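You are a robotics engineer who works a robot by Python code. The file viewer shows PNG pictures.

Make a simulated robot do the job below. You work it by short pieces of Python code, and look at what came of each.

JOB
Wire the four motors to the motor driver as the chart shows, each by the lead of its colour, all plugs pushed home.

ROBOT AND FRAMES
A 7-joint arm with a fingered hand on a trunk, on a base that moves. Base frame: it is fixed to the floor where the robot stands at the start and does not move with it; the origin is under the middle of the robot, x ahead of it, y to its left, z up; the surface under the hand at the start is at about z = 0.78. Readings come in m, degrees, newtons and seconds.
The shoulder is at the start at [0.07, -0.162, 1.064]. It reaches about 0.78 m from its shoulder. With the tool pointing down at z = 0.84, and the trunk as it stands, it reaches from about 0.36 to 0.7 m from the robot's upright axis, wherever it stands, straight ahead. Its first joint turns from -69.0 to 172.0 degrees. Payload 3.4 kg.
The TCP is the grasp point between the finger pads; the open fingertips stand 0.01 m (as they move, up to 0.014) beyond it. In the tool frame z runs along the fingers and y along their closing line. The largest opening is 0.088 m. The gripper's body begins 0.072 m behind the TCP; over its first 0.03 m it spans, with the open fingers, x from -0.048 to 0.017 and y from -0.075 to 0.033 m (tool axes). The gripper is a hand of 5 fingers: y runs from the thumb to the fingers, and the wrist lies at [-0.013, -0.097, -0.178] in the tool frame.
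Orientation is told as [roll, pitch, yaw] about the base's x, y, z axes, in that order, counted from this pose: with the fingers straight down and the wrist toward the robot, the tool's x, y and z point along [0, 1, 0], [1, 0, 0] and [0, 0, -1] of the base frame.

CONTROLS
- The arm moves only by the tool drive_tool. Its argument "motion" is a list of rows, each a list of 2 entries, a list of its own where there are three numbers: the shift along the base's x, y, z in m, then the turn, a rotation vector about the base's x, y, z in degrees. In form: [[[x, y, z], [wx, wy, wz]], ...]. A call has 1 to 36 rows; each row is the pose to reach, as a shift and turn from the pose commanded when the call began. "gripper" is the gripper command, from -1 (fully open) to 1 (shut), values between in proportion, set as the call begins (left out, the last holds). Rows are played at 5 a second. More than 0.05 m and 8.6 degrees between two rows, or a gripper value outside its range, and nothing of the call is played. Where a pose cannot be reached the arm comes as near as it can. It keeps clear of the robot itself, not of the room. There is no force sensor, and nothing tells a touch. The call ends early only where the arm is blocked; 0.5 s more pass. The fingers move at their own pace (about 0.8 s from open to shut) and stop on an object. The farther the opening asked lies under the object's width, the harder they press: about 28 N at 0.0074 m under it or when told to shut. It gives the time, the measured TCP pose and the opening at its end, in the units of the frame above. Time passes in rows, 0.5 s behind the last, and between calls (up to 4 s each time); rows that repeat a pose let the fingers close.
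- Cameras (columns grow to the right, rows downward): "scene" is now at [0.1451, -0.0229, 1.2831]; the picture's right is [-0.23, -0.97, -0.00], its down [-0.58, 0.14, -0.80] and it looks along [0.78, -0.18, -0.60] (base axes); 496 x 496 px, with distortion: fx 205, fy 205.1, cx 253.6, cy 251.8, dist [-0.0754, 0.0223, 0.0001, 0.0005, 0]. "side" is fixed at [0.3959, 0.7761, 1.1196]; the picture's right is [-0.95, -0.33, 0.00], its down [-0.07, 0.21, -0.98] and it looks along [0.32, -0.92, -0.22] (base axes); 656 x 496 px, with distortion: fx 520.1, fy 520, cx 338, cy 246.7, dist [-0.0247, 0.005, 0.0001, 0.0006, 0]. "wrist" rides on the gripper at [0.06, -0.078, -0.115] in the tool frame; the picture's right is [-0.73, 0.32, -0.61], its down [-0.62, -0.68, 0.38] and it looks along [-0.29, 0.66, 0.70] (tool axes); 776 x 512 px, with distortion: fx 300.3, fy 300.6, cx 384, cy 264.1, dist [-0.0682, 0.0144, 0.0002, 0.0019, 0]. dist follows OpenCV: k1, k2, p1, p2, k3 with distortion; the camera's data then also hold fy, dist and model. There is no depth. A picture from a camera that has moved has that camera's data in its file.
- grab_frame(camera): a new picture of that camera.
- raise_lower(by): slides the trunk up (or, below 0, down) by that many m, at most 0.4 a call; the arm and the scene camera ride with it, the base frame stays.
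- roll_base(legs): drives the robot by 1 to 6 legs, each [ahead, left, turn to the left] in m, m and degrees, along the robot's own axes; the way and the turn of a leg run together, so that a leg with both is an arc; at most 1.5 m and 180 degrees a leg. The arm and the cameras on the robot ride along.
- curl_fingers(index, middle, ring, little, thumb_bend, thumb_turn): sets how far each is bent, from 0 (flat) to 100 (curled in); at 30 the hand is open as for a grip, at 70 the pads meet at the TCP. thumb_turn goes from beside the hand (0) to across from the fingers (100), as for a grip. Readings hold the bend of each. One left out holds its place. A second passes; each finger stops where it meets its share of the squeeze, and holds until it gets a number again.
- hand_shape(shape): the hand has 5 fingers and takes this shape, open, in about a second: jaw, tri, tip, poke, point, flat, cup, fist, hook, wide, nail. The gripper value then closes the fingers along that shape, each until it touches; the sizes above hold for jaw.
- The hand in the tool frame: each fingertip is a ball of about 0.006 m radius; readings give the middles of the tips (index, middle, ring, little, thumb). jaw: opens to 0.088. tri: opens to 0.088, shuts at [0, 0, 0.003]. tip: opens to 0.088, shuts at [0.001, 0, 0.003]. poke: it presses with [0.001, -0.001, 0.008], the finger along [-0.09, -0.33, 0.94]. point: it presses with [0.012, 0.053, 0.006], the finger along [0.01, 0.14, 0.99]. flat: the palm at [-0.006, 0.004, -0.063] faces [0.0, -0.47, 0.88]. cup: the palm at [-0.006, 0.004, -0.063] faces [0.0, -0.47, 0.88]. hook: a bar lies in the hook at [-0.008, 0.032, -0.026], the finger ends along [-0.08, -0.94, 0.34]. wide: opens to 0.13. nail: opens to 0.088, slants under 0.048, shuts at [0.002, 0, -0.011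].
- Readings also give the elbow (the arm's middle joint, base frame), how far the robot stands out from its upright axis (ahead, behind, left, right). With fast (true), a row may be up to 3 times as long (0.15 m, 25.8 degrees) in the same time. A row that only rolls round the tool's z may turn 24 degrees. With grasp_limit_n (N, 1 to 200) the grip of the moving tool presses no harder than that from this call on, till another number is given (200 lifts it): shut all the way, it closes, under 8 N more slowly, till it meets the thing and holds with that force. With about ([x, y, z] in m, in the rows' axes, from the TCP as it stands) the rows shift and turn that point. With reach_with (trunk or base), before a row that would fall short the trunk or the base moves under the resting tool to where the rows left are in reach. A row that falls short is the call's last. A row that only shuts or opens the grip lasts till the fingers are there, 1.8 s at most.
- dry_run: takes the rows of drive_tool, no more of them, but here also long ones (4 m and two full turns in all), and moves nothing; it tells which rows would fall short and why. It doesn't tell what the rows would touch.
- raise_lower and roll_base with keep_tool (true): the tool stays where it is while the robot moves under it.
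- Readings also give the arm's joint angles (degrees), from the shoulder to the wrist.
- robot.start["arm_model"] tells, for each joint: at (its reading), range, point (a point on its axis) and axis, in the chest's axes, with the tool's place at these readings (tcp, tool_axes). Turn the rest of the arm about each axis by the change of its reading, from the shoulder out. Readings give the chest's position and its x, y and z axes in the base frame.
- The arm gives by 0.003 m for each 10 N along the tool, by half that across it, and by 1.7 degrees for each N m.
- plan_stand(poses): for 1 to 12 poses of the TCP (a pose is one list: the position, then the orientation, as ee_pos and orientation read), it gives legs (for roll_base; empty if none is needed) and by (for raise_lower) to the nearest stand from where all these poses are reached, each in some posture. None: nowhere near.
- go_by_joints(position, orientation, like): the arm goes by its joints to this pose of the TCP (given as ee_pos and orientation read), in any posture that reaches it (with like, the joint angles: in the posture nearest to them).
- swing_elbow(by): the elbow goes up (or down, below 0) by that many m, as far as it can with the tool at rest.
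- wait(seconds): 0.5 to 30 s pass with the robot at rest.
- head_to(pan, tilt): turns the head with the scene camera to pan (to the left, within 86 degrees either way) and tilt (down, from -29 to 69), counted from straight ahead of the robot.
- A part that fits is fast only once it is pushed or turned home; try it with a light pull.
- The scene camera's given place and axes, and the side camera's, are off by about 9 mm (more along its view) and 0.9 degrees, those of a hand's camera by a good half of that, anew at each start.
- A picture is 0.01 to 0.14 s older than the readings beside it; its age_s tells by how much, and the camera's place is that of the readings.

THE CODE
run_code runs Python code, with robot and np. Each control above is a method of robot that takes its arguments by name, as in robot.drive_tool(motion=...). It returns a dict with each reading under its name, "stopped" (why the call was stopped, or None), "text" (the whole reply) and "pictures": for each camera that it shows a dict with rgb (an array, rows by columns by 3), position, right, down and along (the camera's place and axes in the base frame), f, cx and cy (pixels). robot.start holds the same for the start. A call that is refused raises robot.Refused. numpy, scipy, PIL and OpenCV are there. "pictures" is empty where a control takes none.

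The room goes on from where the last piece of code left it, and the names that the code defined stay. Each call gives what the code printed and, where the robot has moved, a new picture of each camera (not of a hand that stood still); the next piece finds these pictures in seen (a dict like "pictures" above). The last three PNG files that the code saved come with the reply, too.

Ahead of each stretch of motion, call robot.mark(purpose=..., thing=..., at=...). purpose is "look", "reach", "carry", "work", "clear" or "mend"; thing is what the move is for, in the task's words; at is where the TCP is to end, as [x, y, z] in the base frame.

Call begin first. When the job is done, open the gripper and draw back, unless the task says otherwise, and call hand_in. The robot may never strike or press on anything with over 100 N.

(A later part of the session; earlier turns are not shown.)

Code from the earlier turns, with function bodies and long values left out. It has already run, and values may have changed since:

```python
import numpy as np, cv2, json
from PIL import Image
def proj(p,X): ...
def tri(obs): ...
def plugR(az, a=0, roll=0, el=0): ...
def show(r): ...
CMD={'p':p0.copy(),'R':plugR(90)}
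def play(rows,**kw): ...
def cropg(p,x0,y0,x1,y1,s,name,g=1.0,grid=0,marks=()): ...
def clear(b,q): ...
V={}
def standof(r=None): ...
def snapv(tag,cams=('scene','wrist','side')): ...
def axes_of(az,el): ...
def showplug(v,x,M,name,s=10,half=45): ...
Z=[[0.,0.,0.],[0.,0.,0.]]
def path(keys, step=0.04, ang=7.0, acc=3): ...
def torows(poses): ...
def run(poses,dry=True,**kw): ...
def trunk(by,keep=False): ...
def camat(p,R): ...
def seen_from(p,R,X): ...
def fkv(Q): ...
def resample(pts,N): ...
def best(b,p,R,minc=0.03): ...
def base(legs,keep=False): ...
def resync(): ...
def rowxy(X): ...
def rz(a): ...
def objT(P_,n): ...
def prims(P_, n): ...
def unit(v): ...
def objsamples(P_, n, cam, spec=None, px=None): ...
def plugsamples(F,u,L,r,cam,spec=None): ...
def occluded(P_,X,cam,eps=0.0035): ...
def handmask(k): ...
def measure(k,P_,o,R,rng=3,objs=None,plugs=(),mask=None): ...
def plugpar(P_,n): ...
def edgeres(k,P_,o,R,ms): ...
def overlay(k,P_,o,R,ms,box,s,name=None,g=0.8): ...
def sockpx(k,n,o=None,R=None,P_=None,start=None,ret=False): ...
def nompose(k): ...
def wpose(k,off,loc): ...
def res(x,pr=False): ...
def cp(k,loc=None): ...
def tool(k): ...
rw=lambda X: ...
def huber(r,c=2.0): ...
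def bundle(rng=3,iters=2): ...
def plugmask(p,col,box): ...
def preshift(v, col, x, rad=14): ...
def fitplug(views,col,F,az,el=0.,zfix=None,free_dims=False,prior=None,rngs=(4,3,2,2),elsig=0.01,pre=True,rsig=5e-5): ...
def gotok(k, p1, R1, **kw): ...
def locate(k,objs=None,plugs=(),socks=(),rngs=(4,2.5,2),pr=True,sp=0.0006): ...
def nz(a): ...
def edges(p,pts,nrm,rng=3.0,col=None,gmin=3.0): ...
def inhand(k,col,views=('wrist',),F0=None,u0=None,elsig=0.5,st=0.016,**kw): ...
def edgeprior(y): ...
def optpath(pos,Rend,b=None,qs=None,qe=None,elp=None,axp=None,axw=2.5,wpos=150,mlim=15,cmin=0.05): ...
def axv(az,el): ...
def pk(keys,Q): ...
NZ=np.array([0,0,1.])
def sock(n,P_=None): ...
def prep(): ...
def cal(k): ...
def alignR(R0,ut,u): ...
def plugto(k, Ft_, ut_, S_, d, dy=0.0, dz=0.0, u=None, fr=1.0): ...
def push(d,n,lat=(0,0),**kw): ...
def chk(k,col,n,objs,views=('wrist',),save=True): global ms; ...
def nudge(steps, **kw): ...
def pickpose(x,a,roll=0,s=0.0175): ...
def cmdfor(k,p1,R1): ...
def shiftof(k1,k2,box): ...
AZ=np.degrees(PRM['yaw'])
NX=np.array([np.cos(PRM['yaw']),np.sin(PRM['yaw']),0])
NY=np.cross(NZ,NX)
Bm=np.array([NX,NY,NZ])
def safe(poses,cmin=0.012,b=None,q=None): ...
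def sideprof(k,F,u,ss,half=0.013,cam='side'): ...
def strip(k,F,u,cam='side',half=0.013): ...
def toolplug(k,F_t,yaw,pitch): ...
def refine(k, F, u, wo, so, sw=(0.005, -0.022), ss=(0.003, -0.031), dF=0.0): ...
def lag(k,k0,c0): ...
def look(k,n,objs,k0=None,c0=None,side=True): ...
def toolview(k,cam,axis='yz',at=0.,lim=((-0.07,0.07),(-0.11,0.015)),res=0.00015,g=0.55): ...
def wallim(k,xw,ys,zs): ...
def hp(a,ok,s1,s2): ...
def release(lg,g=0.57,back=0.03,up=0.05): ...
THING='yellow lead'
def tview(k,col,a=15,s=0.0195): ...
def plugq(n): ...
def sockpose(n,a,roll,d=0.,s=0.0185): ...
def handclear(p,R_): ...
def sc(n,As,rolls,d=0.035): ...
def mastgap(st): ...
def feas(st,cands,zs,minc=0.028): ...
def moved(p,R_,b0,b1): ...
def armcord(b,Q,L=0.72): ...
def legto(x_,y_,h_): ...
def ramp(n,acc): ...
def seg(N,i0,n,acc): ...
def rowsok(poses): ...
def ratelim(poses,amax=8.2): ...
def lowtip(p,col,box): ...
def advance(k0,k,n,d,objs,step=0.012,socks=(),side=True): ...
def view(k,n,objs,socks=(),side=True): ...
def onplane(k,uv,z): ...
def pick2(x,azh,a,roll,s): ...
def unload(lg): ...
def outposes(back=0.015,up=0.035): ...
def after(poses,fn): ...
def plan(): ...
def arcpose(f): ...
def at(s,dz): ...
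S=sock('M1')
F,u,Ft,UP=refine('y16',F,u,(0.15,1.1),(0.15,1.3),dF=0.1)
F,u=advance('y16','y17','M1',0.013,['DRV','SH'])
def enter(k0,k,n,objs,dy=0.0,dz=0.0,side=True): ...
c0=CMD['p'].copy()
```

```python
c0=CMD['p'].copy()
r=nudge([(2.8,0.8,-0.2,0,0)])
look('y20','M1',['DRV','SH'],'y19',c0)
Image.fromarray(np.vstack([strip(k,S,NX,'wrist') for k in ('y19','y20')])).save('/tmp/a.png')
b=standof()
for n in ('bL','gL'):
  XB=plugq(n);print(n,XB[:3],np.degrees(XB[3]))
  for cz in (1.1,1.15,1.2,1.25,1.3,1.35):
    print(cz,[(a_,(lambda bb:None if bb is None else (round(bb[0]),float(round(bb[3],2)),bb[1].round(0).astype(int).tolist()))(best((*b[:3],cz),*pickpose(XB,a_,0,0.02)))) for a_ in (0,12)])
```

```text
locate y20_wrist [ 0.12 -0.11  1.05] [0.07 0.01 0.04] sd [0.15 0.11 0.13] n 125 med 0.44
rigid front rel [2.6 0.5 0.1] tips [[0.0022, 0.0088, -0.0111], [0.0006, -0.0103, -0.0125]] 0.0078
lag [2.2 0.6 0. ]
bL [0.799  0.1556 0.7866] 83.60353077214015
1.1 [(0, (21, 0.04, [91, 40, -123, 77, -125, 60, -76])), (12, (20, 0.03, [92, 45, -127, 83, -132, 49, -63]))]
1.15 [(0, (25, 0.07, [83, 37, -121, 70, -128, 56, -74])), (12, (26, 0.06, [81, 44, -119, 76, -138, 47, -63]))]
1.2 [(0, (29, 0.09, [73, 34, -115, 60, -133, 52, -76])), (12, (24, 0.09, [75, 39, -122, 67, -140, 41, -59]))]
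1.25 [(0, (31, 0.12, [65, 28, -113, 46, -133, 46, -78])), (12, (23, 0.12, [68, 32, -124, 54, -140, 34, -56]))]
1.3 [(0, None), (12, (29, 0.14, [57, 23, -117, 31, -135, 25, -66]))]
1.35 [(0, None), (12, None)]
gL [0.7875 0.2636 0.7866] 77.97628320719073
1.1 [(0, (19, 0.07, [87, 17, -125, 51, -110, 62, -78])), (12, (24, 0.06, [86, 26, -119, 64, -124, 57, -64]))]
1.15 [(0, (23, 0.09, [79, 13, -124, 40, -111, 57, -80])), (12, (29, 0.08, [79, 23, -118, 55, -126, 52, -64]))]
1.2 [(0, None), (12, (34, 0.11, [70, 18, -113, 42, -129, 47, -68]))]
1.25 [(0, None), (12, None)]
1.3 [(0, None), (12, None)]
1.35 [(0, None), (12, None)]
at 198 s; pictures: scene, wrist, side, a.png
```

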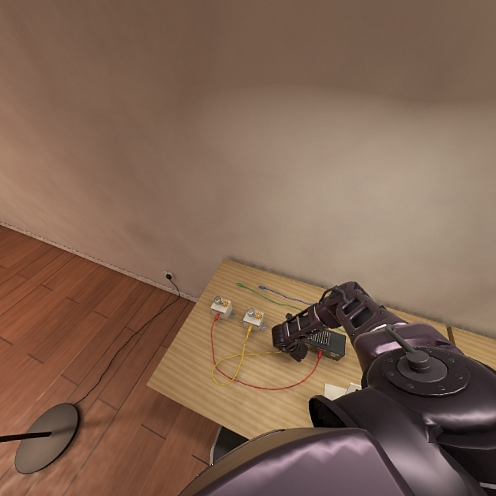

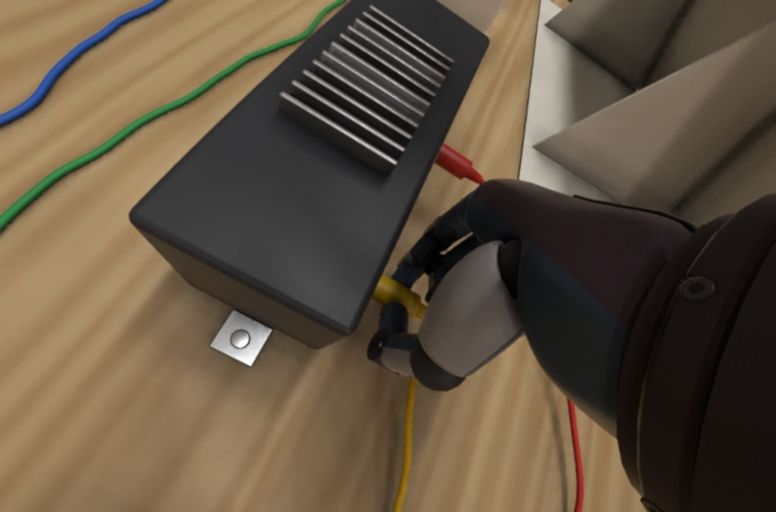

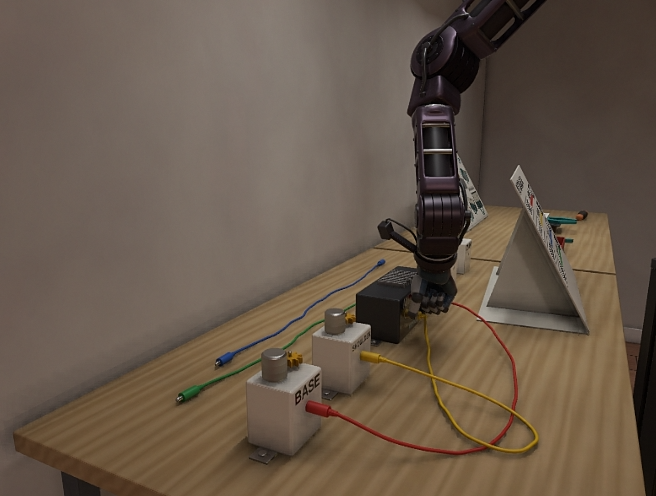

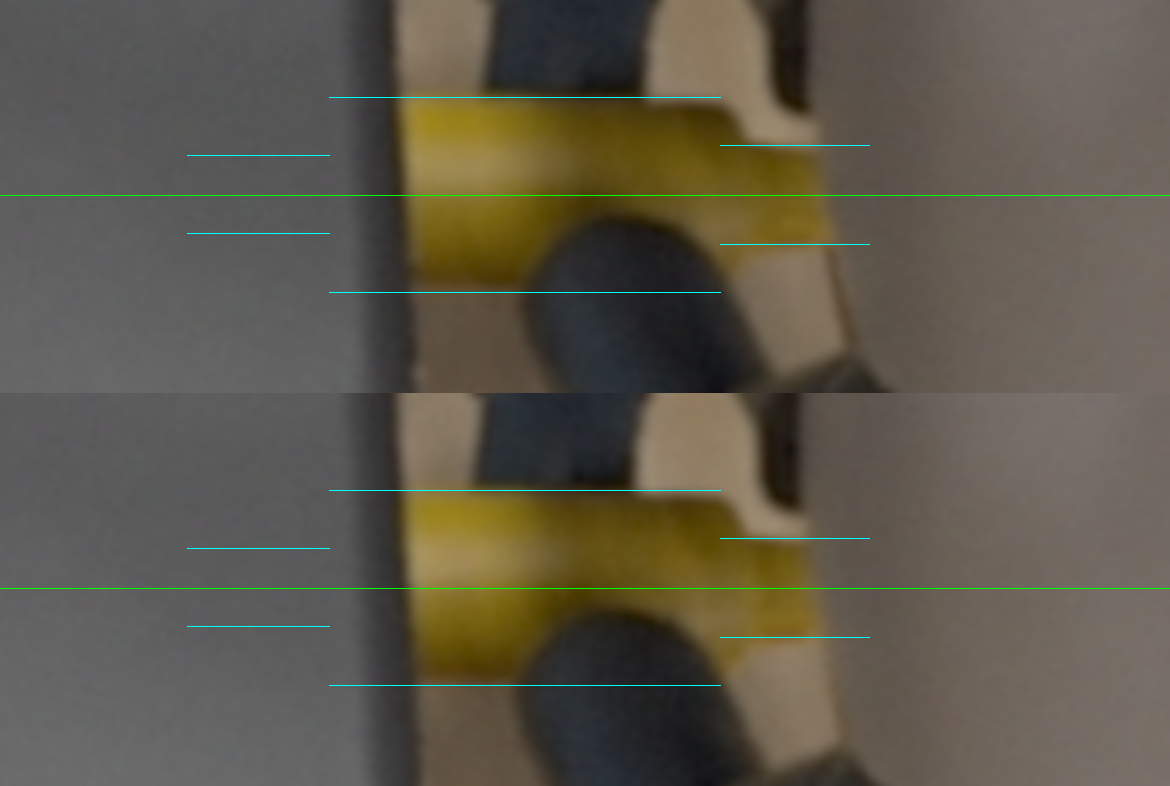

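```python
for st in (standof(),(0.145,-0.10,40,1.445),(0.08,-0.05,40,1.445)):
  print(st)
  for xy in ((0.44,0.0),(0.44,0.06),(0.44,0.12),(0.48,0.37)):
    print(xy,[(az_,[(lambda bb:None if bb is None else round(bb[0]))(best(st,*pickpose(np.r_[xy,0.7865,np.radians(az_)],a_,0,0.019))) for a_ in (0,8)]) for az_ in (-100,0,30,60,85)])
im=cropg(V['y20_scene'],140,250,420,440,5,'/tmp/a.png',0.8,20)
sc_=cal('y20_scene');print([proj(sc_,[x_,y_,0.785]).round(0) for x_,y_ in ((0.44,0),(0.44,0.06),(0.44,0.12),(0.48,0.37))])
```

```text
(0.1454, -0.0208, 40.1, 1.4465)
(0.44, 0.0) [(-100, [34, 21]), (0, [17, 15]), (30, [13, 10]), (60, [9, 5]), (85, [None, None])]
(0.44, 0.06) [(-100, [None, None]), (0, [15, 14]), (30, [13, 12]), (60, [10, 9]), (85, [2, None])]
(0.44, 0.12) [(-100, [None, None]), (0, [None, None]), (30, [None, 13]), (60, [13, 12]), (85, [8, 1])]
(0.48, 0.37) [(-100, [None, None]), (0, [None, None]), (30, [None, None]), (60, [None, None]), (85, [None, None])]
(0.145, -0.1, 40, 1.445)
(0.44, 0.0) [(-100, [None, None]), (0, [None, 12]), (30, [13, 12]), (60, [11, 9]), (85, [4, None])]
(0.44, 0.06) [(-100, [None, None]), (0, [None, None]), (30, [None, None]), (60, [14, 13]), (85, [9, 4])]
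(0.44, 0.12) [(-100, [None, None]), (0, [None, None]), (30, [None, None]), (60, [None, None]), (85, [14, 8])]
(0.48, 0.37) [(-100, [None, None]), (0, [None, None]), (30, [None, None]), (60, [None, None]), (85, [None, None])]
(0.08, -0.05, 40, 1.445)
(0.44, 0.0) [(-100, [None, None]), (0, [18, 17]), (30, [16, 15]), (60, [14, 9]), (85, [None, None])]
(0.44, 0.06) [(-100, [None, None]), (0, [None, None]), (30, [18, 17]), (60, [16, 13]), (85, [6, None])]
(0.44, 0.12) [(-100, [None, None]), (0, [None, None]), (30, [None, None]), (60, [18, 17]), (85, [11, 4])]
(0.48, 0.37) [(-100, [None, None]), (0, [None, None]), (30, [None, None]), (60, [None, None]), (85, [None, None])]
[array([275., 375.]), array([259., 371.]), array([244., 366.]), array([189., 339.])]
at 198 s; pictures: a.png
```

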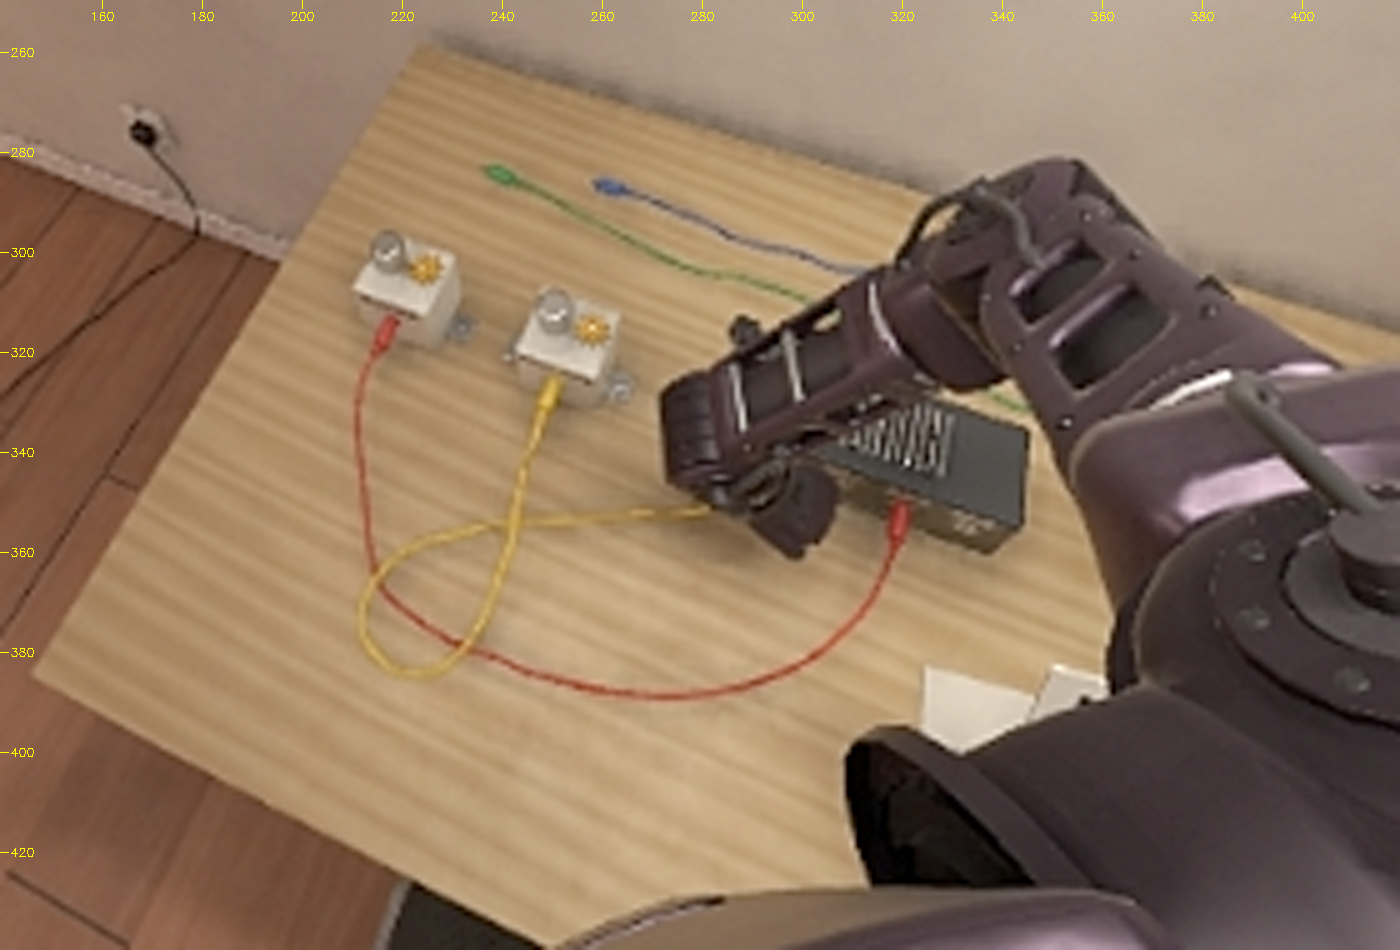

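```python
b=standof()
def both(b,n,a_,ro,d,minc=0.02,s=0.02):
    o_=[best(b,*sockpose(n,a_,ro,dd,s),minc) for dd in (d,0.)]
    if any(v is None for v in o_): return None
    return (round(min(v[0] for v in o_)),int(round(1000*min(min(v[3] for v in o_),handclear(*sockpose(n,a_,ro,d,s))))))
for cz in (1.32,1.38,1.445):
  for a_ in (-6,-2,2,6):
    print('EL',cz,a_,[(ro,both((*b[:3],cz),'EL',a_,ro,0.025)) for ro in (-15,-8,0,10,20)])
for cz in (1.25,1.32,1.38):
  for a_ in (-12,-8,-4):
    print('CL',cz,a_,[(ro,both((*b[:3],cz),'CL',a_,ro,0.02)) for ro in (-15,-8,0,10,20)])
```

```text
EL 1.32 -6 [(-15, (17, 37)), (-8, (22, 32)), (0, (31, 27)), (10, (28, 21)), (20, (22, 21))]
EL 1.32 -2 [(-15, (15, 28)), (-8, (21, 24)), (0, (-76, 17)), (10, (-80, 11)), (20, (-88, 9))]
EL 1.32 2 [(-15, (14, 22)), (-8, (-79, 16)), (0, (-82, 9)), (10, (-87, 0)), (20, None)]
EL 1.32 6 [(-15, (-86, 13)), (-8, (-81, 8)), (0, (-87, -1)), (10, (-94, -10)), (20, None)]
EL 1.38 -6 [(-15, (22, 33)), (-8, (28, 32)), (0, (34, 26)), (10, (31, 21)), (20, (24, 20))]
EL 1.38 -2 [(-15, (22, 26)), (-8, (28, 23)), (0, (6, 20)), (10, (-77, 8)), (20, (-78, 5))]
EL 1.38 2 [(-15, (10, 20)), (-8, (-73, 14)), (0, (-79, 8)), (10, (-85, -2)), (20, (-90, -5))]
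EL 1.38 6 [(-15, (-80, 8)), (-8, (-77, 5)), (0, (-84, -1)), (10, (-92, -12)), (20, None)]
EL 1.445 -6 [(-15, (29, 22)), (-8, (35, 22)), (0, (42, 22)), (10, (33, 20)), (20, (1, 20))]
EL 1.445 -2 [(-15, (-71, 14)), (-8, (-66, 14)), (0, (-64, 13)), (10, (-69, 9)), (20, (-63, 1))]
EL 1.445 2 [(-15, (-72, 5)), (-8, (-67, 5)), (0, (-71, 4)), (10, (-80, -3)), (20, (-77, -9))]
EL 1.445 6 [(-15, (-72, -3)), (-8, (-71, -3)), (0, (-77, -5)), (10, (-88, -14)), (20, (-91, -20))]
CL 1.25 -12 [(-15, (20, 9)), (-8, (22, 10)), (0, (33, 11)), (10, (40, 11)), (20, None)]
CL 1.25 -8 [(-15, None), (-8, (12, 10)), (0, (36, 10)), (10, (-66, 10)), (20, None)]
CL 1.25 -4 [(-15, None), (-8, (-74, 10)), (0, (-78, 10)), (10, (-58, 9)), (20, None)]
CL 1.32 -12 [(-15, (38, 9)), (-8, (46, 10)), (0, (51, 11)), (10, (50, 11)), (20, (37, 11))]
CL 1.32 -8 [(-15, (38, 9)), (-8, (42, 10)), (0, (46, 10)), (10, (-53, 10)), (20, (-67, 10))]
CL 1.32 -4 [(-15, (12, 10)), (-8, (-68, 10)), (0, (-68, 10)), (10, (-60, 5)), (20, (-99, 1))]
CL 1.38 -12 [(-15, (36, 9)), (-8, (39, 10)), (0, (38, 11)), (10, (30, 11)), (20, None)]
CL 1.38 -8 [(-15, (20, 9)), (-8, (9, 10)), (0, (-52, 10)), (10, (-58, 10)), (20, (-86, 6))]
CL 1.38 -4 [(-15, (-57, 7)), (-8, (-57, 6)), (0, (-51, 6)), (10, (-54, 3)), (20, (-75, -4))]
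at 198 s; pictures: none, as the robot has not moved
```

```python
unload((6.8,0.9,0.0))
pa,Ra=CMD['p'].copy(),CMD['R'].copy();upv=unit(-Ra[:,2]+NX*0.12)
out=[(pa,Ra),(pa+upv*0.008,Ra),(pa+upv*0.024,Ra)]
XB=plugq('bL');pg,Rg=pickpose(XB,-2,0,0.021);ph=pg+NZ*(0.21+0.035);print(pg)
def plan():
    pos=resample([CMD['p']+upv*0.045,np.array([0.575,0.0,0.965]),np.array([0.68,0.07,1.01]),ph],8)
    keys,Q=optpath(pos,Rg,wpos=400);pk(keys,Q);return path(keys,step=0.042,ang=7.8,acc=2)
poses=out+after(out,plan);print(len(poses),rowsok(poses));t_=robot.dry_run(motion=torows(poses))['text'];print(t_)
if t_.startswith('every') and safe(poses):
    r=play(torows(out),gripper=0.5);THING='blue lead'
    robot.mark(purpose='reach',thing=THING,at=[float(v) for v in pg])
    r=run(poses[3:],dry=False);show(r)
    print(clear((*standof()[:3],standof()[3]-0.21),np.array(r['joint angles'])))
```

```text
[0.7969 0.1323 0.7755]
[ 0.537 -0.055  0.885] [  51.   46. -117.   90. -121.   66.   21.] az,el [ -2. -12.]
[ 0.551 -0.031  0.932] [  60.   50. -119.   98. -115.   66.    7.] az,el [  9. -17.]
[0.577 0.002 0.967] [  68.   51. -121.  100. -113.   66.   -6.] az,el [ 22. -18.]
[0.613 0.03  0.989] [  74.   50. -123.   97. -112.   65.  -19.] az,el [ 34. -16.]
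[0.658 0.057 1.006] [  79.   47. -124.   92. -114.   62.  -33.] az,el [ 47. -12.]
[0.703 0.083 1.013] [  81.   42. -127.   83. -116.   59.  -45.] az,el [ 59. -10.]
[0.749 0.109 1.018] [  81.   36. -129.   73. -119.   54.  -58.] az,el [ 72. -11.]
[0.797 0.132 1.02 ] [  80.   30. -132.   60. -123.   48.  -71.] az,el [ 85. -15.]
19 (np.float64(0.03631900566815244), np.float64(7.584514922520176))
every row is in reach
fingertips at the last pose, as now bent (base frame): [[0.807, 0.133, 1.032], [0.795, 0.126, 1.07], [0.792, 0.112, 1.077], [0.791, 0.103, 1.081], [0.788, 0.134, 1.034]]
chart clearance (0.124, 'fore', 0) end q [  73.   34. -115.   60. -132.   55.  -77.]
stopped None
time_s 203.9
ee_pos [0.7985, 0.1321, 1.022]
orientation [-2.1, 0.1, -6.4]
gripper_width 0.0225
bend [71.0, 93.0, 95.0, 96.0, 50.0, 100.0]
fingertips [[0.0021, 0.0165, -0.0121], [-0.0085, -0.0031, -0.04], [-0.0211, -0.0063, -0.047], [-0.0304, -0.0063, -0.0518], [0.0013, -0.0166, -0.0123]]
joint angles [74.2, 32.9, -117.9, 60.1, -130.5, 53.4, -76.3]
elbow [0.5966, -0.041, 1.3604]
robot x, y, heading [0.1446, -0.0201, 40.1]
chest position [0.15, -0.0191, 1.446]
(0.127, 'upper')
at 204 s; pictures: scene, wrist, side
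```

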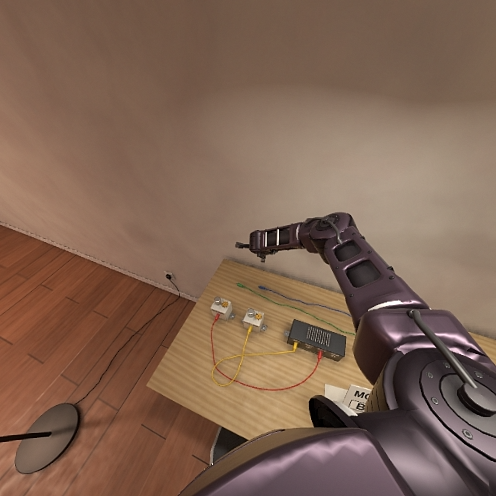

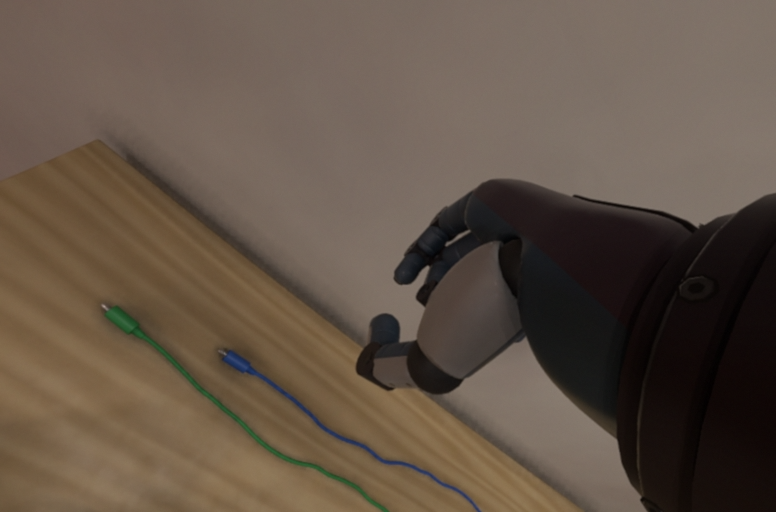

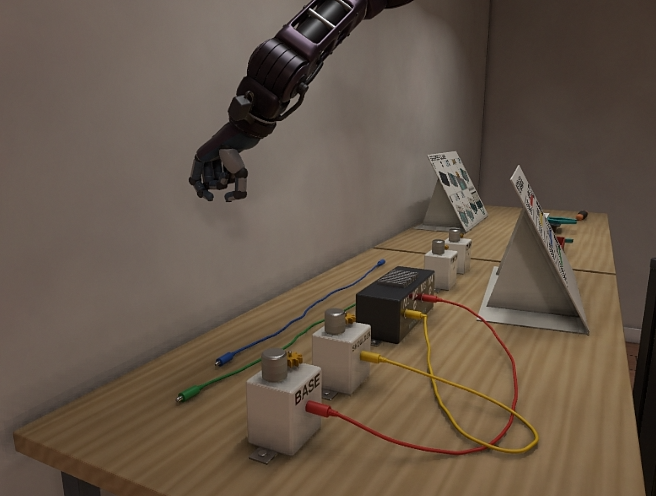

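```python
r=trunk(-0.21);show(r);snapv('u1');ms=locate('u1',['BASE'],plugs=('gL','bL'))
x,M,rm=fitplug(['u1_wrist'],'blue',XB[:3],XB[3],zfix=0.7865);print(x[:3],np.degrees(x[3]),rm,XB)
showplug('u1_wrist',x,M[0],'/tmp/a.png',s=8);
Image.fromarray(strip('u1',sock('M1'),NX,'side')).save('/tmp/b.png')
```

```text
stopped None
time_s 207.1
ee_pos [0.7992, 0.1329, 0.8103]
orientation [-2.0, -0.1, -6.5]
gripper_width 0.0225
bend [71.0, 93.0, 95.0, 96.0, 50.0, 100.0]
fingertips [[0.0021, 0.0165, -0.0121], [-0.0085, -0.0031, -0.04], [-0.0211, -0.0063, -0.047], [-0.0304, -0.0063, -0.0518], [0.0013, -0.0166, -0.0123]]
joint angles [74.6, 32.5, -119.4, 59.9, -130.0, 52.8, -75.5]
elbow [0.5963, -0.0422, 1.1536]
robot x, y, heading [0.1446, -0.0202, 40.1]
chest position [0.1492, -0.0194, 1.2379]
locate u1_wrist [-0.71 -0.11  0.5 ] [-0.04  0.01  0.04] sd [0.18 0.2  0.18] n 61 med 0.53
[0.7989 0.1557 0.7865] 83.76427812520157 [0.1] [0.799  0.1556 0.7866 1.4592]
at 207 s; pictures: scene, wrist, side, a.png, b.png
```

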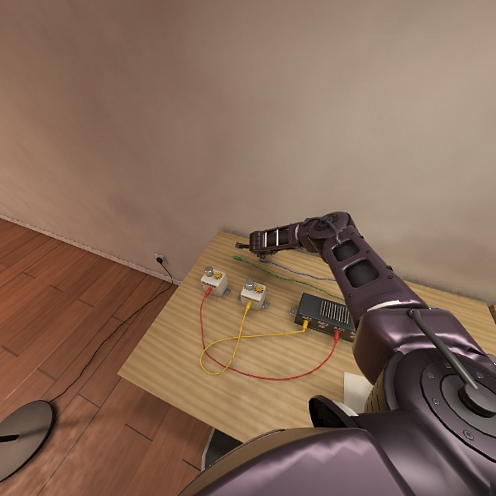

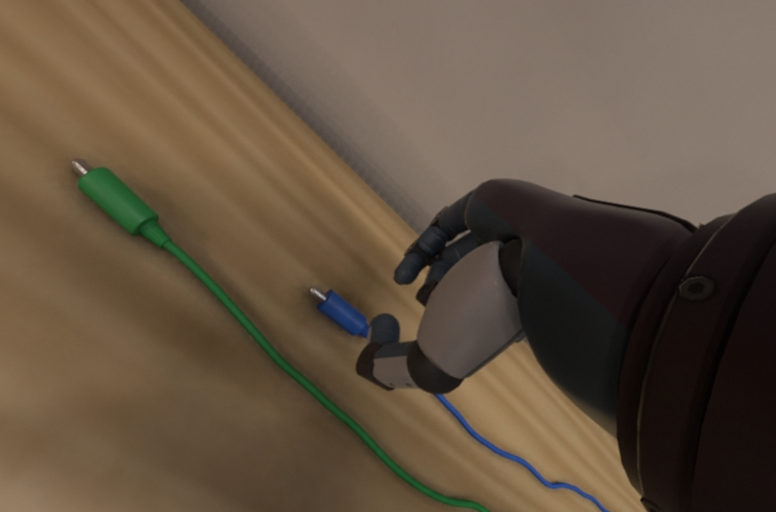

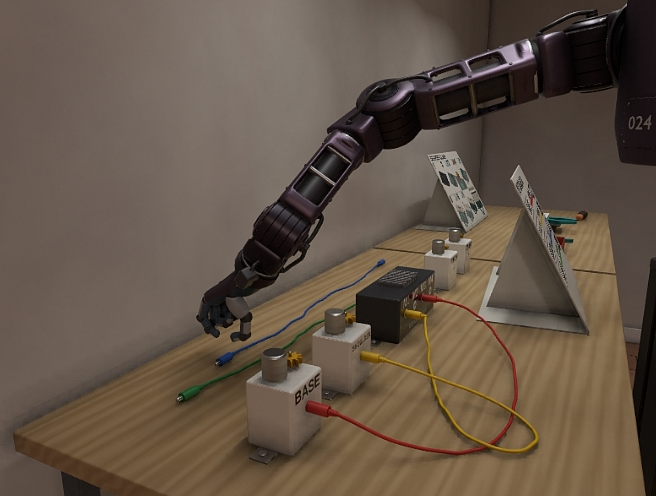

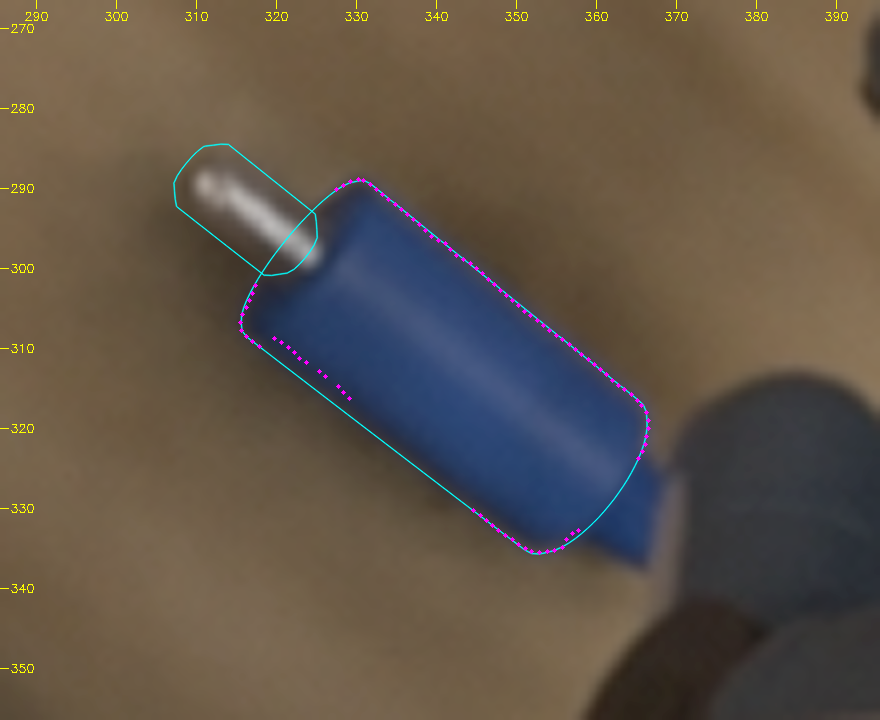

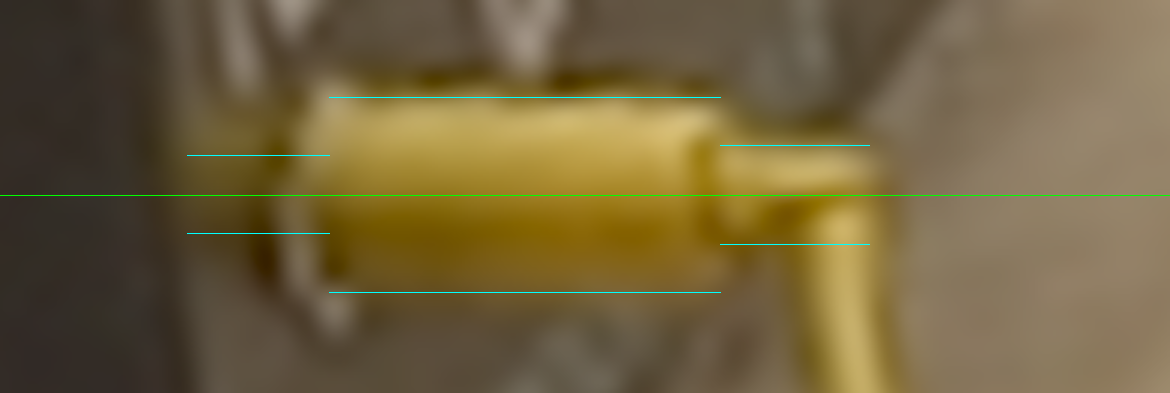

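```python
XP=x[:4].copy();pg,Rg=pickpose(XP,-2,0,0.0215);pg[2]-=0.0016
pc,Rc=cmdfor('u1',pg,Rg);print(pc-CMD['p'])
poses=[(pc+NZ*h,Rc) for h in (0.024,0.012,0.004,0.0)]
r=run(poses);show(r);x,F_,u_=tview('u2','blue',-2,0.0215)
```

```text
[-0.0018 -0.001  -0.0379]
stopped None
time_s 208.3
ee_pos [0.7988, 0.1313, 0.7747]
orientation [-1.9, -0.2, -6.1]
gripper_width 0.0231
bend [71.0, 93.0, 95.0, 96.0, 50.0, 100.0]
fingertips [[0.0021, 0.0165, -0.0121], [-0.0085, -0.0031, -0.04], [-0.0211, -0.0063, -0.047], [-0.0304, -0.0063, -0.0518], [0.0013, -0.0166, -0.0123]]
joint angles [69.0, 28.6, -119.1, 50.5, -130.2, 47.6, -76.3]
elbow [0.5839, -0.0259, 1.1246]
robot x, y, heading [0.1446, -0.0202, 40.1]
chest position [0.1497, -0.0206, 1.2366]
u2 ('wrist',) F [0.7985 0.1561 0.7865] az,el [84.9  0.5] | tool F [ 0.0245 -0.0021 -0.0128] yaw,pitch [-1.  -2.4] pinch at 0.022 [-0.0017 -0.0119] [0.12] r 0.00643
at 208 s; pictures: scene, wrist, side, a.png
```

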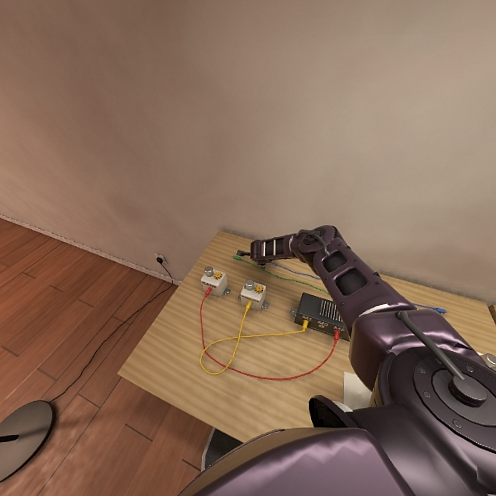

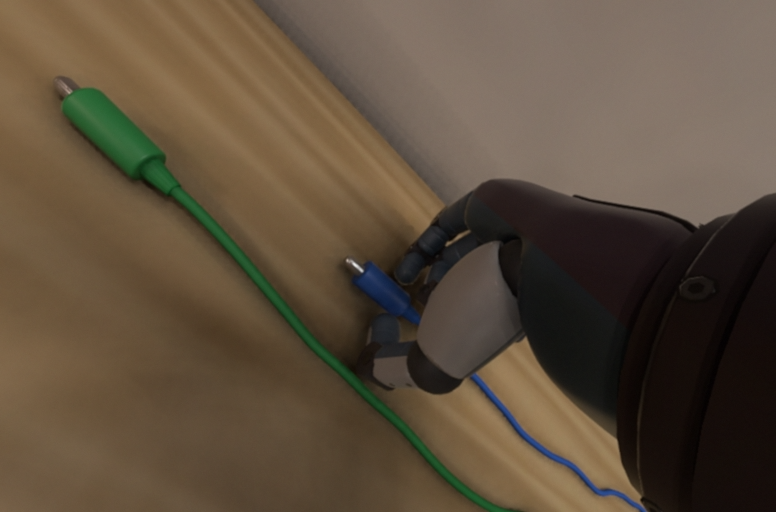

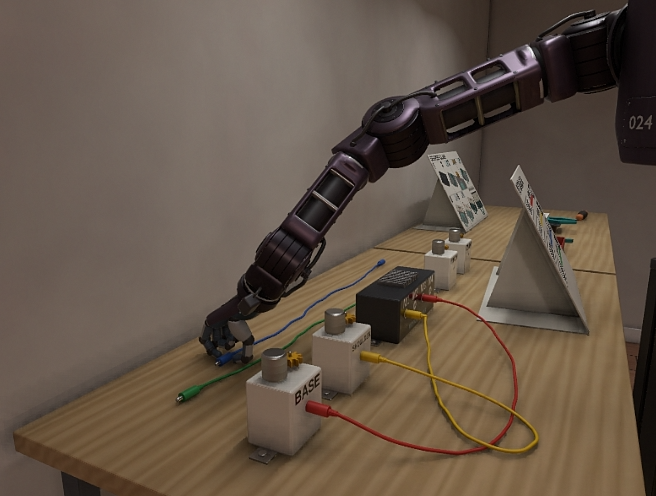

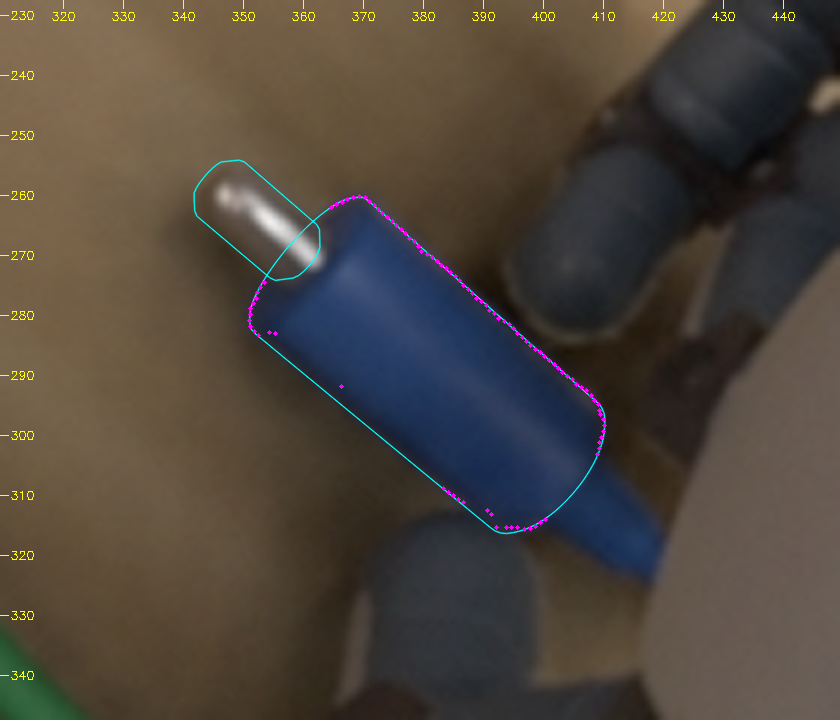

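```python
u=axes_of(np.radians(84),0)[0]
r=play([[[float(c) for c in u*0.0011-NX*0.0006],[0,0,0]]]*5,gripper=1,grasp_limit_n=5);print(r['gripper_width'])
if r['gripper_width']>0.0135: r=play([Z],gripper=1);print(r['gripper_width'])
UP=unit([np.cos(np.radians(-3)),0,np.sin(np.radians(-3))]);Ft=np.array([0.0025,-0.001,-0.011])+UP*0.021
pA,RA=CMD['p'].copy(),CMD['R'].copy();lift=[(pA+NZ*0.008*i,RA) for i in (1,2,3)]
poses=lift+after(lift,lambda:path([(pA-NY*0.025+NZ*0.11,plugR(84,-2,0,el=20))],step=0.03,ang=7,acc=2))
if 0.004<r['gripper_width']<0.016:
    robot.mark(purpose='carry',thing=THING,at=[float(v) for v in sockpose('EL',-4,-8,0.025,0.021)[0]])
    r=run(poses,grasp_limit_n=11);print(r['gripper_width'])
    if r['gripper_width']>0.004: r=trunk(0.21);show(r)
snapv('u3');x,M,F_,u_=inhand('u3','blue',('wrist',),Ft,UP);showplug('u3_wrist',x,M[0],'/tmp/a.png',s=8);
```

```text
0.0121
0.0085
stopped None
time_s 214.8
ee_pos [0.7931, 0.1067, 1.0912]
orientation [17.6, -0.1, -6.1]
gripper_width 0.0085
bend [74.0, 100.0, 100.0, 100.0, 50.0, 100.0]
fingertips [[0.0022, 0.0088, -0.0114], [-0.007, -0.0024, -0.0494], [-0.0203, -0.0037, -0.0554], [-0.0319, -0.0054, -0.0588], [0.0011, -0.0106, -0.012]]
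joint angles [81.4, 54.2, -115.6, 87.5, -144.8, 46.8, -60.0]
elbow [0.6055, -0.151, 1.4023]
robot x, y, heading [0.1446, -0.0201, 40.1]
chest position [0.1493, -0.0193, 1.4424]
u3 ('wrist',) F [0.7931 0.1255 1.1105] az,el [86.9 20.8] | tool F [ 0.0234 -0.0015 -0.0124] yaw,pitch [-2.7 -3.2] pinch at 0.0209 [-0.0006 -0.0113] [0.08] r 0.00649
at 215 s; pictures: scene, wrist, side, a.png
```

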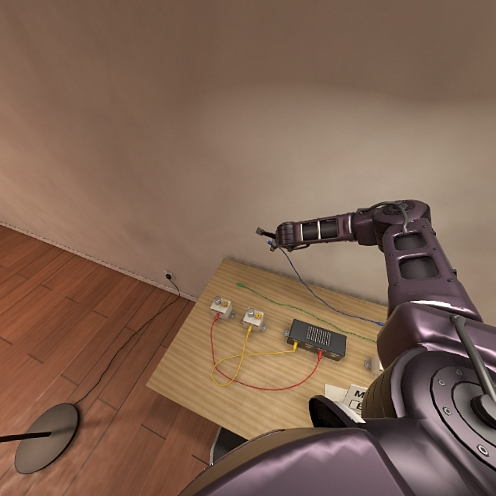

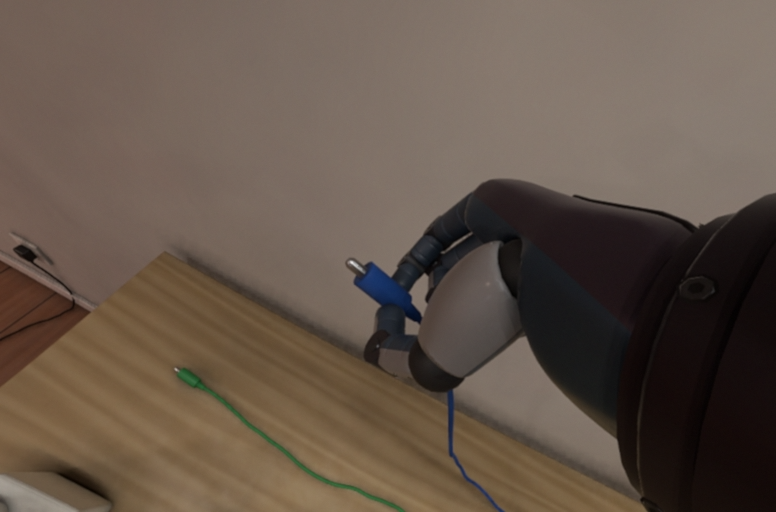

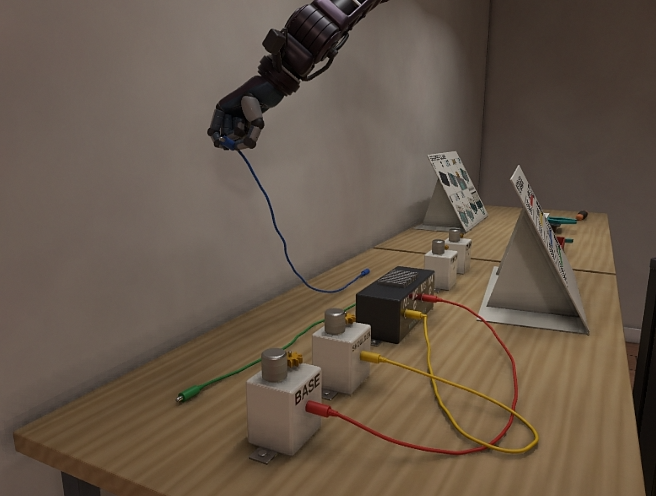

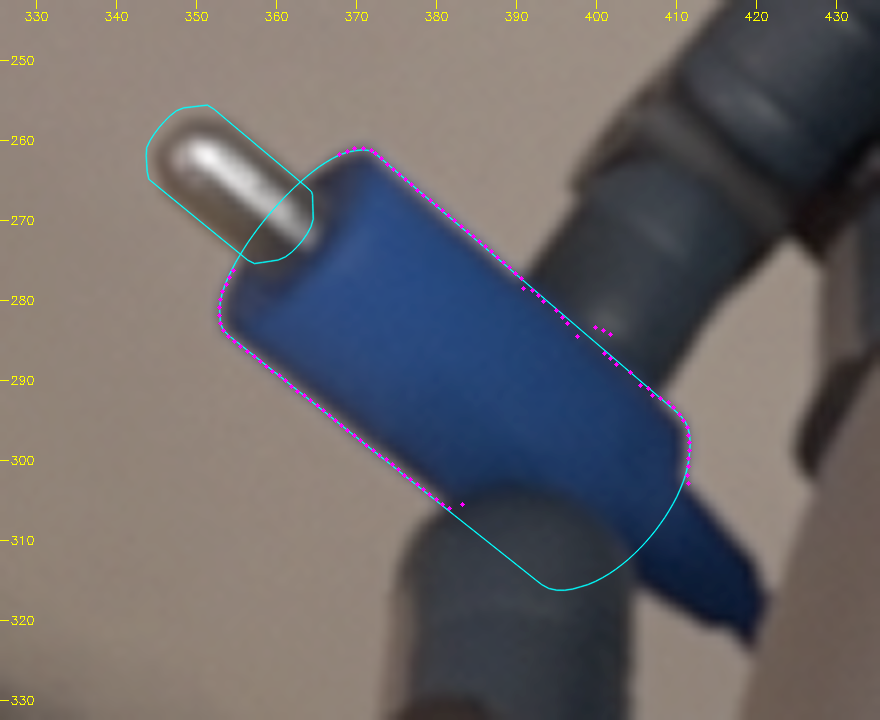

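```python
Ft=F_.copy();UP=u_.copy()
def overrow(ylift,end,ztop=1.645,zend=1.55,xl=0.775,N=32,nup=16):
    pA=CMD['p'].copy();i0=nup-4
    pos=pA+seg(N,0,nup-3,4)[:,None]*np.array([xl-pA[0],ylift-pA[1],0])+seg(N,0,nup,3)[:,None]*np.array([0,0,ztop-pA[2]])+seg(N,i0,N-i0,7)[:,None]*np.array([end[0]-xl,end[1]-ylift,0])+seg(N,N-7,7,3)[:,None]*np.array([0,0,zend-ztop])
    els=np.interp(pos[:,2],[1.09,1.25,1.45,1.6],[22,42,62,72]);azs=np.full(N,90)
    keys,Q=optpath(pos,None,elp=els,axp=axv(azs,els),axw=1.5,wpos=1500);pk(keys[1::3],Q[1::3]);print(rowsok(keys),armcord(standof(),Q)[1::3]);return ratelim(keys),Q
keys,Q=overrow(-0.07,(0.462,0.095));print(Q[-1].round(0),robot.dry_run(motion=torows(keys))['text'])
```

```text
[0.791 0.098 1.121] [  82.   61. -110.   92. -141.   45.  -65.] az,el [86. 26.]
[0.786 0.048 1.241] [  89.   81. -100.  108. -132.   46.  -71.] az,el [81. 39.]
[ 0.781 -0.011  1.369] [  98.   96.  -90.  117. -122.   49.  -75.] az,el [79. 52.]
[ 0.776 -0.06   1.496] [ 107.  102.  -78.  117. -115.   54.  -78.] az,el [86. 64.]
[ 0.768 -0.066  1.617] [ 115.   96.  -69.  110. -110.   57.  -81.] az,el [113.  73.]
[ 0.732 -0.047  1.645] [ 118.   93.  -65.  110. -101.   63.  -84.] az,el [118.  74.]
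[ 0.667 -0.013  1.645] [120.  92. -62. 115. -88.  66. -85.] az,el [119.  75.]
[0.594 0.025 1.645] [121.  89. -60. 119. -75.  66. -85.] az,el [122.  75.]
[0.524 0.062 1.641] [122.  83. -59. 122. -64.  64. -83.] az,el [119.  75.]
[0.477 0.087 1.586] [117.  81. -62. 127. -55.  64. -84.] az,el [100.  68.]
[0.462 0.095 1.55 ] [114.  80. -65. 129. -50.  63. -87.] az,el [92. 63.]
(np.float64(0.04689776885654198), np.float64(5.64791322660144)) [None, None, None, 0.26, 0.2, 0.2, 0.2, 0.22, 0.22, 0.24, 0.25]
[114.  80. -65. 129. -50.  63. -87.] every row is in reach
fingertips at the last pose, as now bent (base frame): [[0.478, 0.095, 1.554], [0.499, 0.062, 1.563], [0.503, 0.05, 1.554], [0.505, 0.042, 1.547], [0.465, 0.081, 1.56]]
at 215 s; pictures: scene, wrist, side
```

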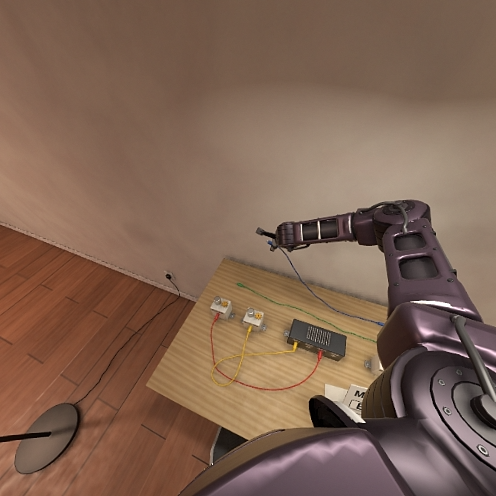

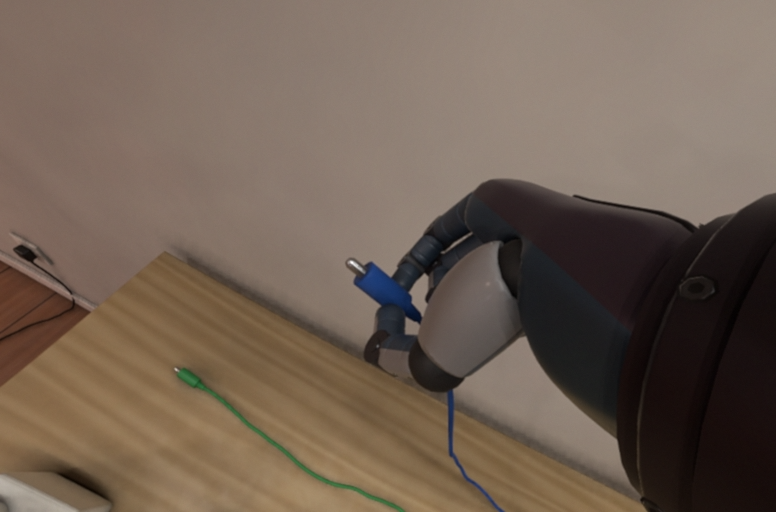

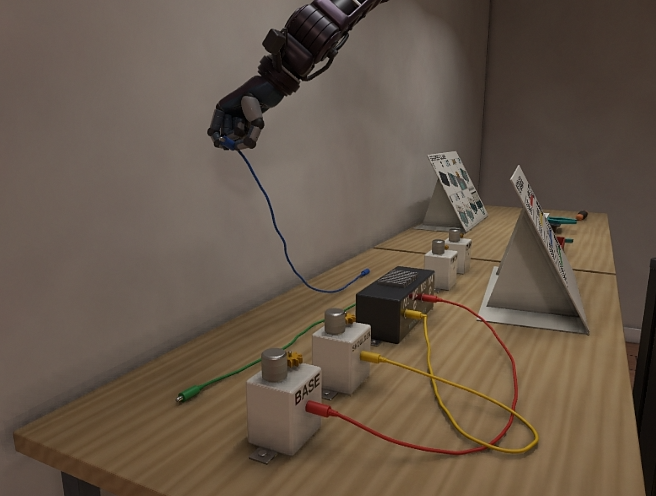

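```python
b=standof();b2=(*b[:3],b[3]-0.065);S=sock('EL')
RE=alignR(plugR(AZ,-3,-8),UP,NX);pE=S-NX*0.028-RE@Ft;bb=best(b2,pE,RE,0.02);print(pE,bb[0],bb[1].round(0),bb[2],bb[3])
def descent(qs,p0_):
    pos=np.array([p0_+[-0.014,-0.028,-0.03],p0_+[-0.02,-0.06,-0.09],[0.45,0.0,1.30],[0.46,-0.04,1.22],[0.48,-0.09,1.14],[0.505,-0.15,1.07],[0.52,-0.21,1.01],[0.52,-0.27,0.955],[0.505,-0.32,0.90],[0.488,-0.36,0.85],pE])
    els=np.array([62,58,52,45,38,30,22,15,8,3,0]);azs=np.array([-60,-70,-80,-80,-70,-60,-50,-40,-28,-15,AZ])
    return optpath(pos,RE,b=b2,qs=qs,qe=bb[1],elp=els,axp=axv(azs,els),axw=1.0,wpos=300,cmin=0.035)
for qs in (Q[-1],np.array([82,77,-79,129,-149,-38,2.])):
    k2,Q2=descent(qs,np.array([0.462,0.095,1.485]));pk(k2,Q2);print([clear(b2,q_)[0] for q_ in Q2],armcord(b2,Q2),np.abs(np.diff(np.vstack([qs,Q2]),axis=0)).sum(0).round(0))
```

```text
[ 0.4717 -0.3736  0.8143] 28.430555747725833 [  25.   66. -119.   83. -128.   52.   13.] [ 0.5204 -0.2729  1.2371] 0.026945096266645506
[0.448 0.067 1.455] [109.  87. -69. 130. -35.  64. -99.] az,el [83. 59.]
[0.443 0.036 1.395] [ 100.   95.  -77.  132.  -28.   67. -109.] az,el [71. 49.]
[0.451 0.001 1.3  ] [  87.  104.  -89.  132.  -32.   68. -114.] az,el [59. 31.]
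[ 0.46 -0.04  1.22] [  78.  110.  -98.  130.  -41.   66. -110.] az,el [49. 15.]
[ 0.48 -0.09  1.14] [  71.  113. -103.  126.  -54.   60. -100.] az,el [38.  2.]
[ 0.505 -0.15   1.07 ] [  64.  112. -108.  120.  -67.   54.  -84.] az,el [23. -8.]
[ 0.52 -0.21  1.01] [  58.  108. -111.  113.  -80.   49.  -65.] az,el [  9. -13.]
[ 0.52  -0.27   0.955] [  51.  100. -115.  106.  -92.   46.  -45.] az,el [ -4. -14.]
[ 0.505 -0.32   0.9  ] [  44.   88. -119.   98. -103.   45.  -24.] az,el [-10. -12.]
[ 0.488 -0.36   0.851] [  37.   75. -124.   89. -115.   46.   -4.] az,el [-10.  -7.]
[ 0.472 -0.374  0.814] [  32.   64. -129.   83. -126.   49.   16.] az,el [-6.  0.]
[0.284, 0.277, 0.257, 0.17, 0.095, 0.055, 0.067, 0.075, 0.077, 0.059, 0.028] [0.22, 0.19, None, None, None, None, None, None, None, None, None] [ 82.  82.  64.  53. 121.  31. 157.]
[0.448 0.068 1.455] [  78.   83.  -84.  131. -149.  -57.  -11.] az,el [-18.  56.]
[0.443 0.035 1.394] [  69.   88.  -94.  132. -150.  -66.  -23.] az,el [-16.  50.]
[0.451 0.001 1.3  ] [  56.   97. -109.  131. -151.  -67.  -30.] az,el [-8. 42.]
[ 0.46 -0.04  1.22] [  48.  104. -117.  127. -149.  -62.  -31.] az,el [-2. 36.]
[ 0.48 -0.09  1.14] [  44.  108. -122.  121. -146.  -51.  -29.] az,el [ 3. 30.]
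[ 0.505 -0.15   1.07 ] [  43.  109. -124.  115. -142.  -38.  -23.] az,el [ 4. 22.]
[ 0.52 -0.21  1.01] [  42.  107. -125.  110. -138.  -23.  -16.] az,el [ 0. 14.]
[ 0.52  -0.27   0.955] [  41.  103. -126.  105. -134.   -7.   -8.] az,el [-6.  6.]
[ 0.505 -0.32   0.9  ] [  39.   94. -127.  100. -131.   10.    0.] az,el [-10.   0.]
[ 0.488 -0.36   0.85 ] [  37.   80. -129.   91. -128.   29.    9.] az,el [-11.  -1.]
[ 0.472 -0.374  0.814] [  34.   63. -132.   83. -125.   48.   17.] az,el [-6.  0.]
[0.269, 0.239, 0.134, 0.095, 0.068, 0.053, 0.054, 0.046, 0.039, 0.036, 0.028] [0.17, 0.16, 0.17, 0.2, 0.2, None, None, None, None, None, None] [ 48.  78.  53.  53.  28. 144.  82.]
at 215 s; pictures: none, as the robot has not moved
```

```python
r=run(keys);show(r);snapv('u4',('scene','side'))
def hang(ps,col,sbox=(400,240,540,380),cbox=(225,335,310,390)):
    a=lowtip(ps['side'],col,sbox);b_=lowtip(ps['scene'],col,cbox);X,e=tri([(cal(ps['side']),a),(cal(ps['scene']),b_-[0,1.5])]);print(a,b_,X,e);return X
hang({c:V['u4_'+c] for c in ('scene','side')},'blue');
```

```text
stopped None
time_s 222.0
ee_pos [0.4643, 0.0946, 1.5506]
orientation [67.1, 21.7, 44.5]
gripper_width 0.0074
bend [75.0, 100.0, 100.0, 100.0, 50.0, 100.0]
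fingertips [[0.0057, 0.0075, -0.0115], [-0.007, -0.0024, -0.0494], [-0.0203, -0.0037, -0.0554], [-0.0319, -0.0054, -0.0588], [0.0023, -0.0103, -0.0126]]
joint angles [122.7, 80.9, -76.0, 129.1, -48.8, 61.4, -88.9]
elbow [0.5424, -0.2904, 1.4943]
robot x, y, heading [0.1446, -0.0202, 40.1]
chest position [0.1473, -0.0208, 1.4461]
[460. 294.] [275.3333 357.    ] [0.4756 0.0137 0.8893] [0.0073, 0.0073]
at 223 s; pictures: scene, wrist, side
```

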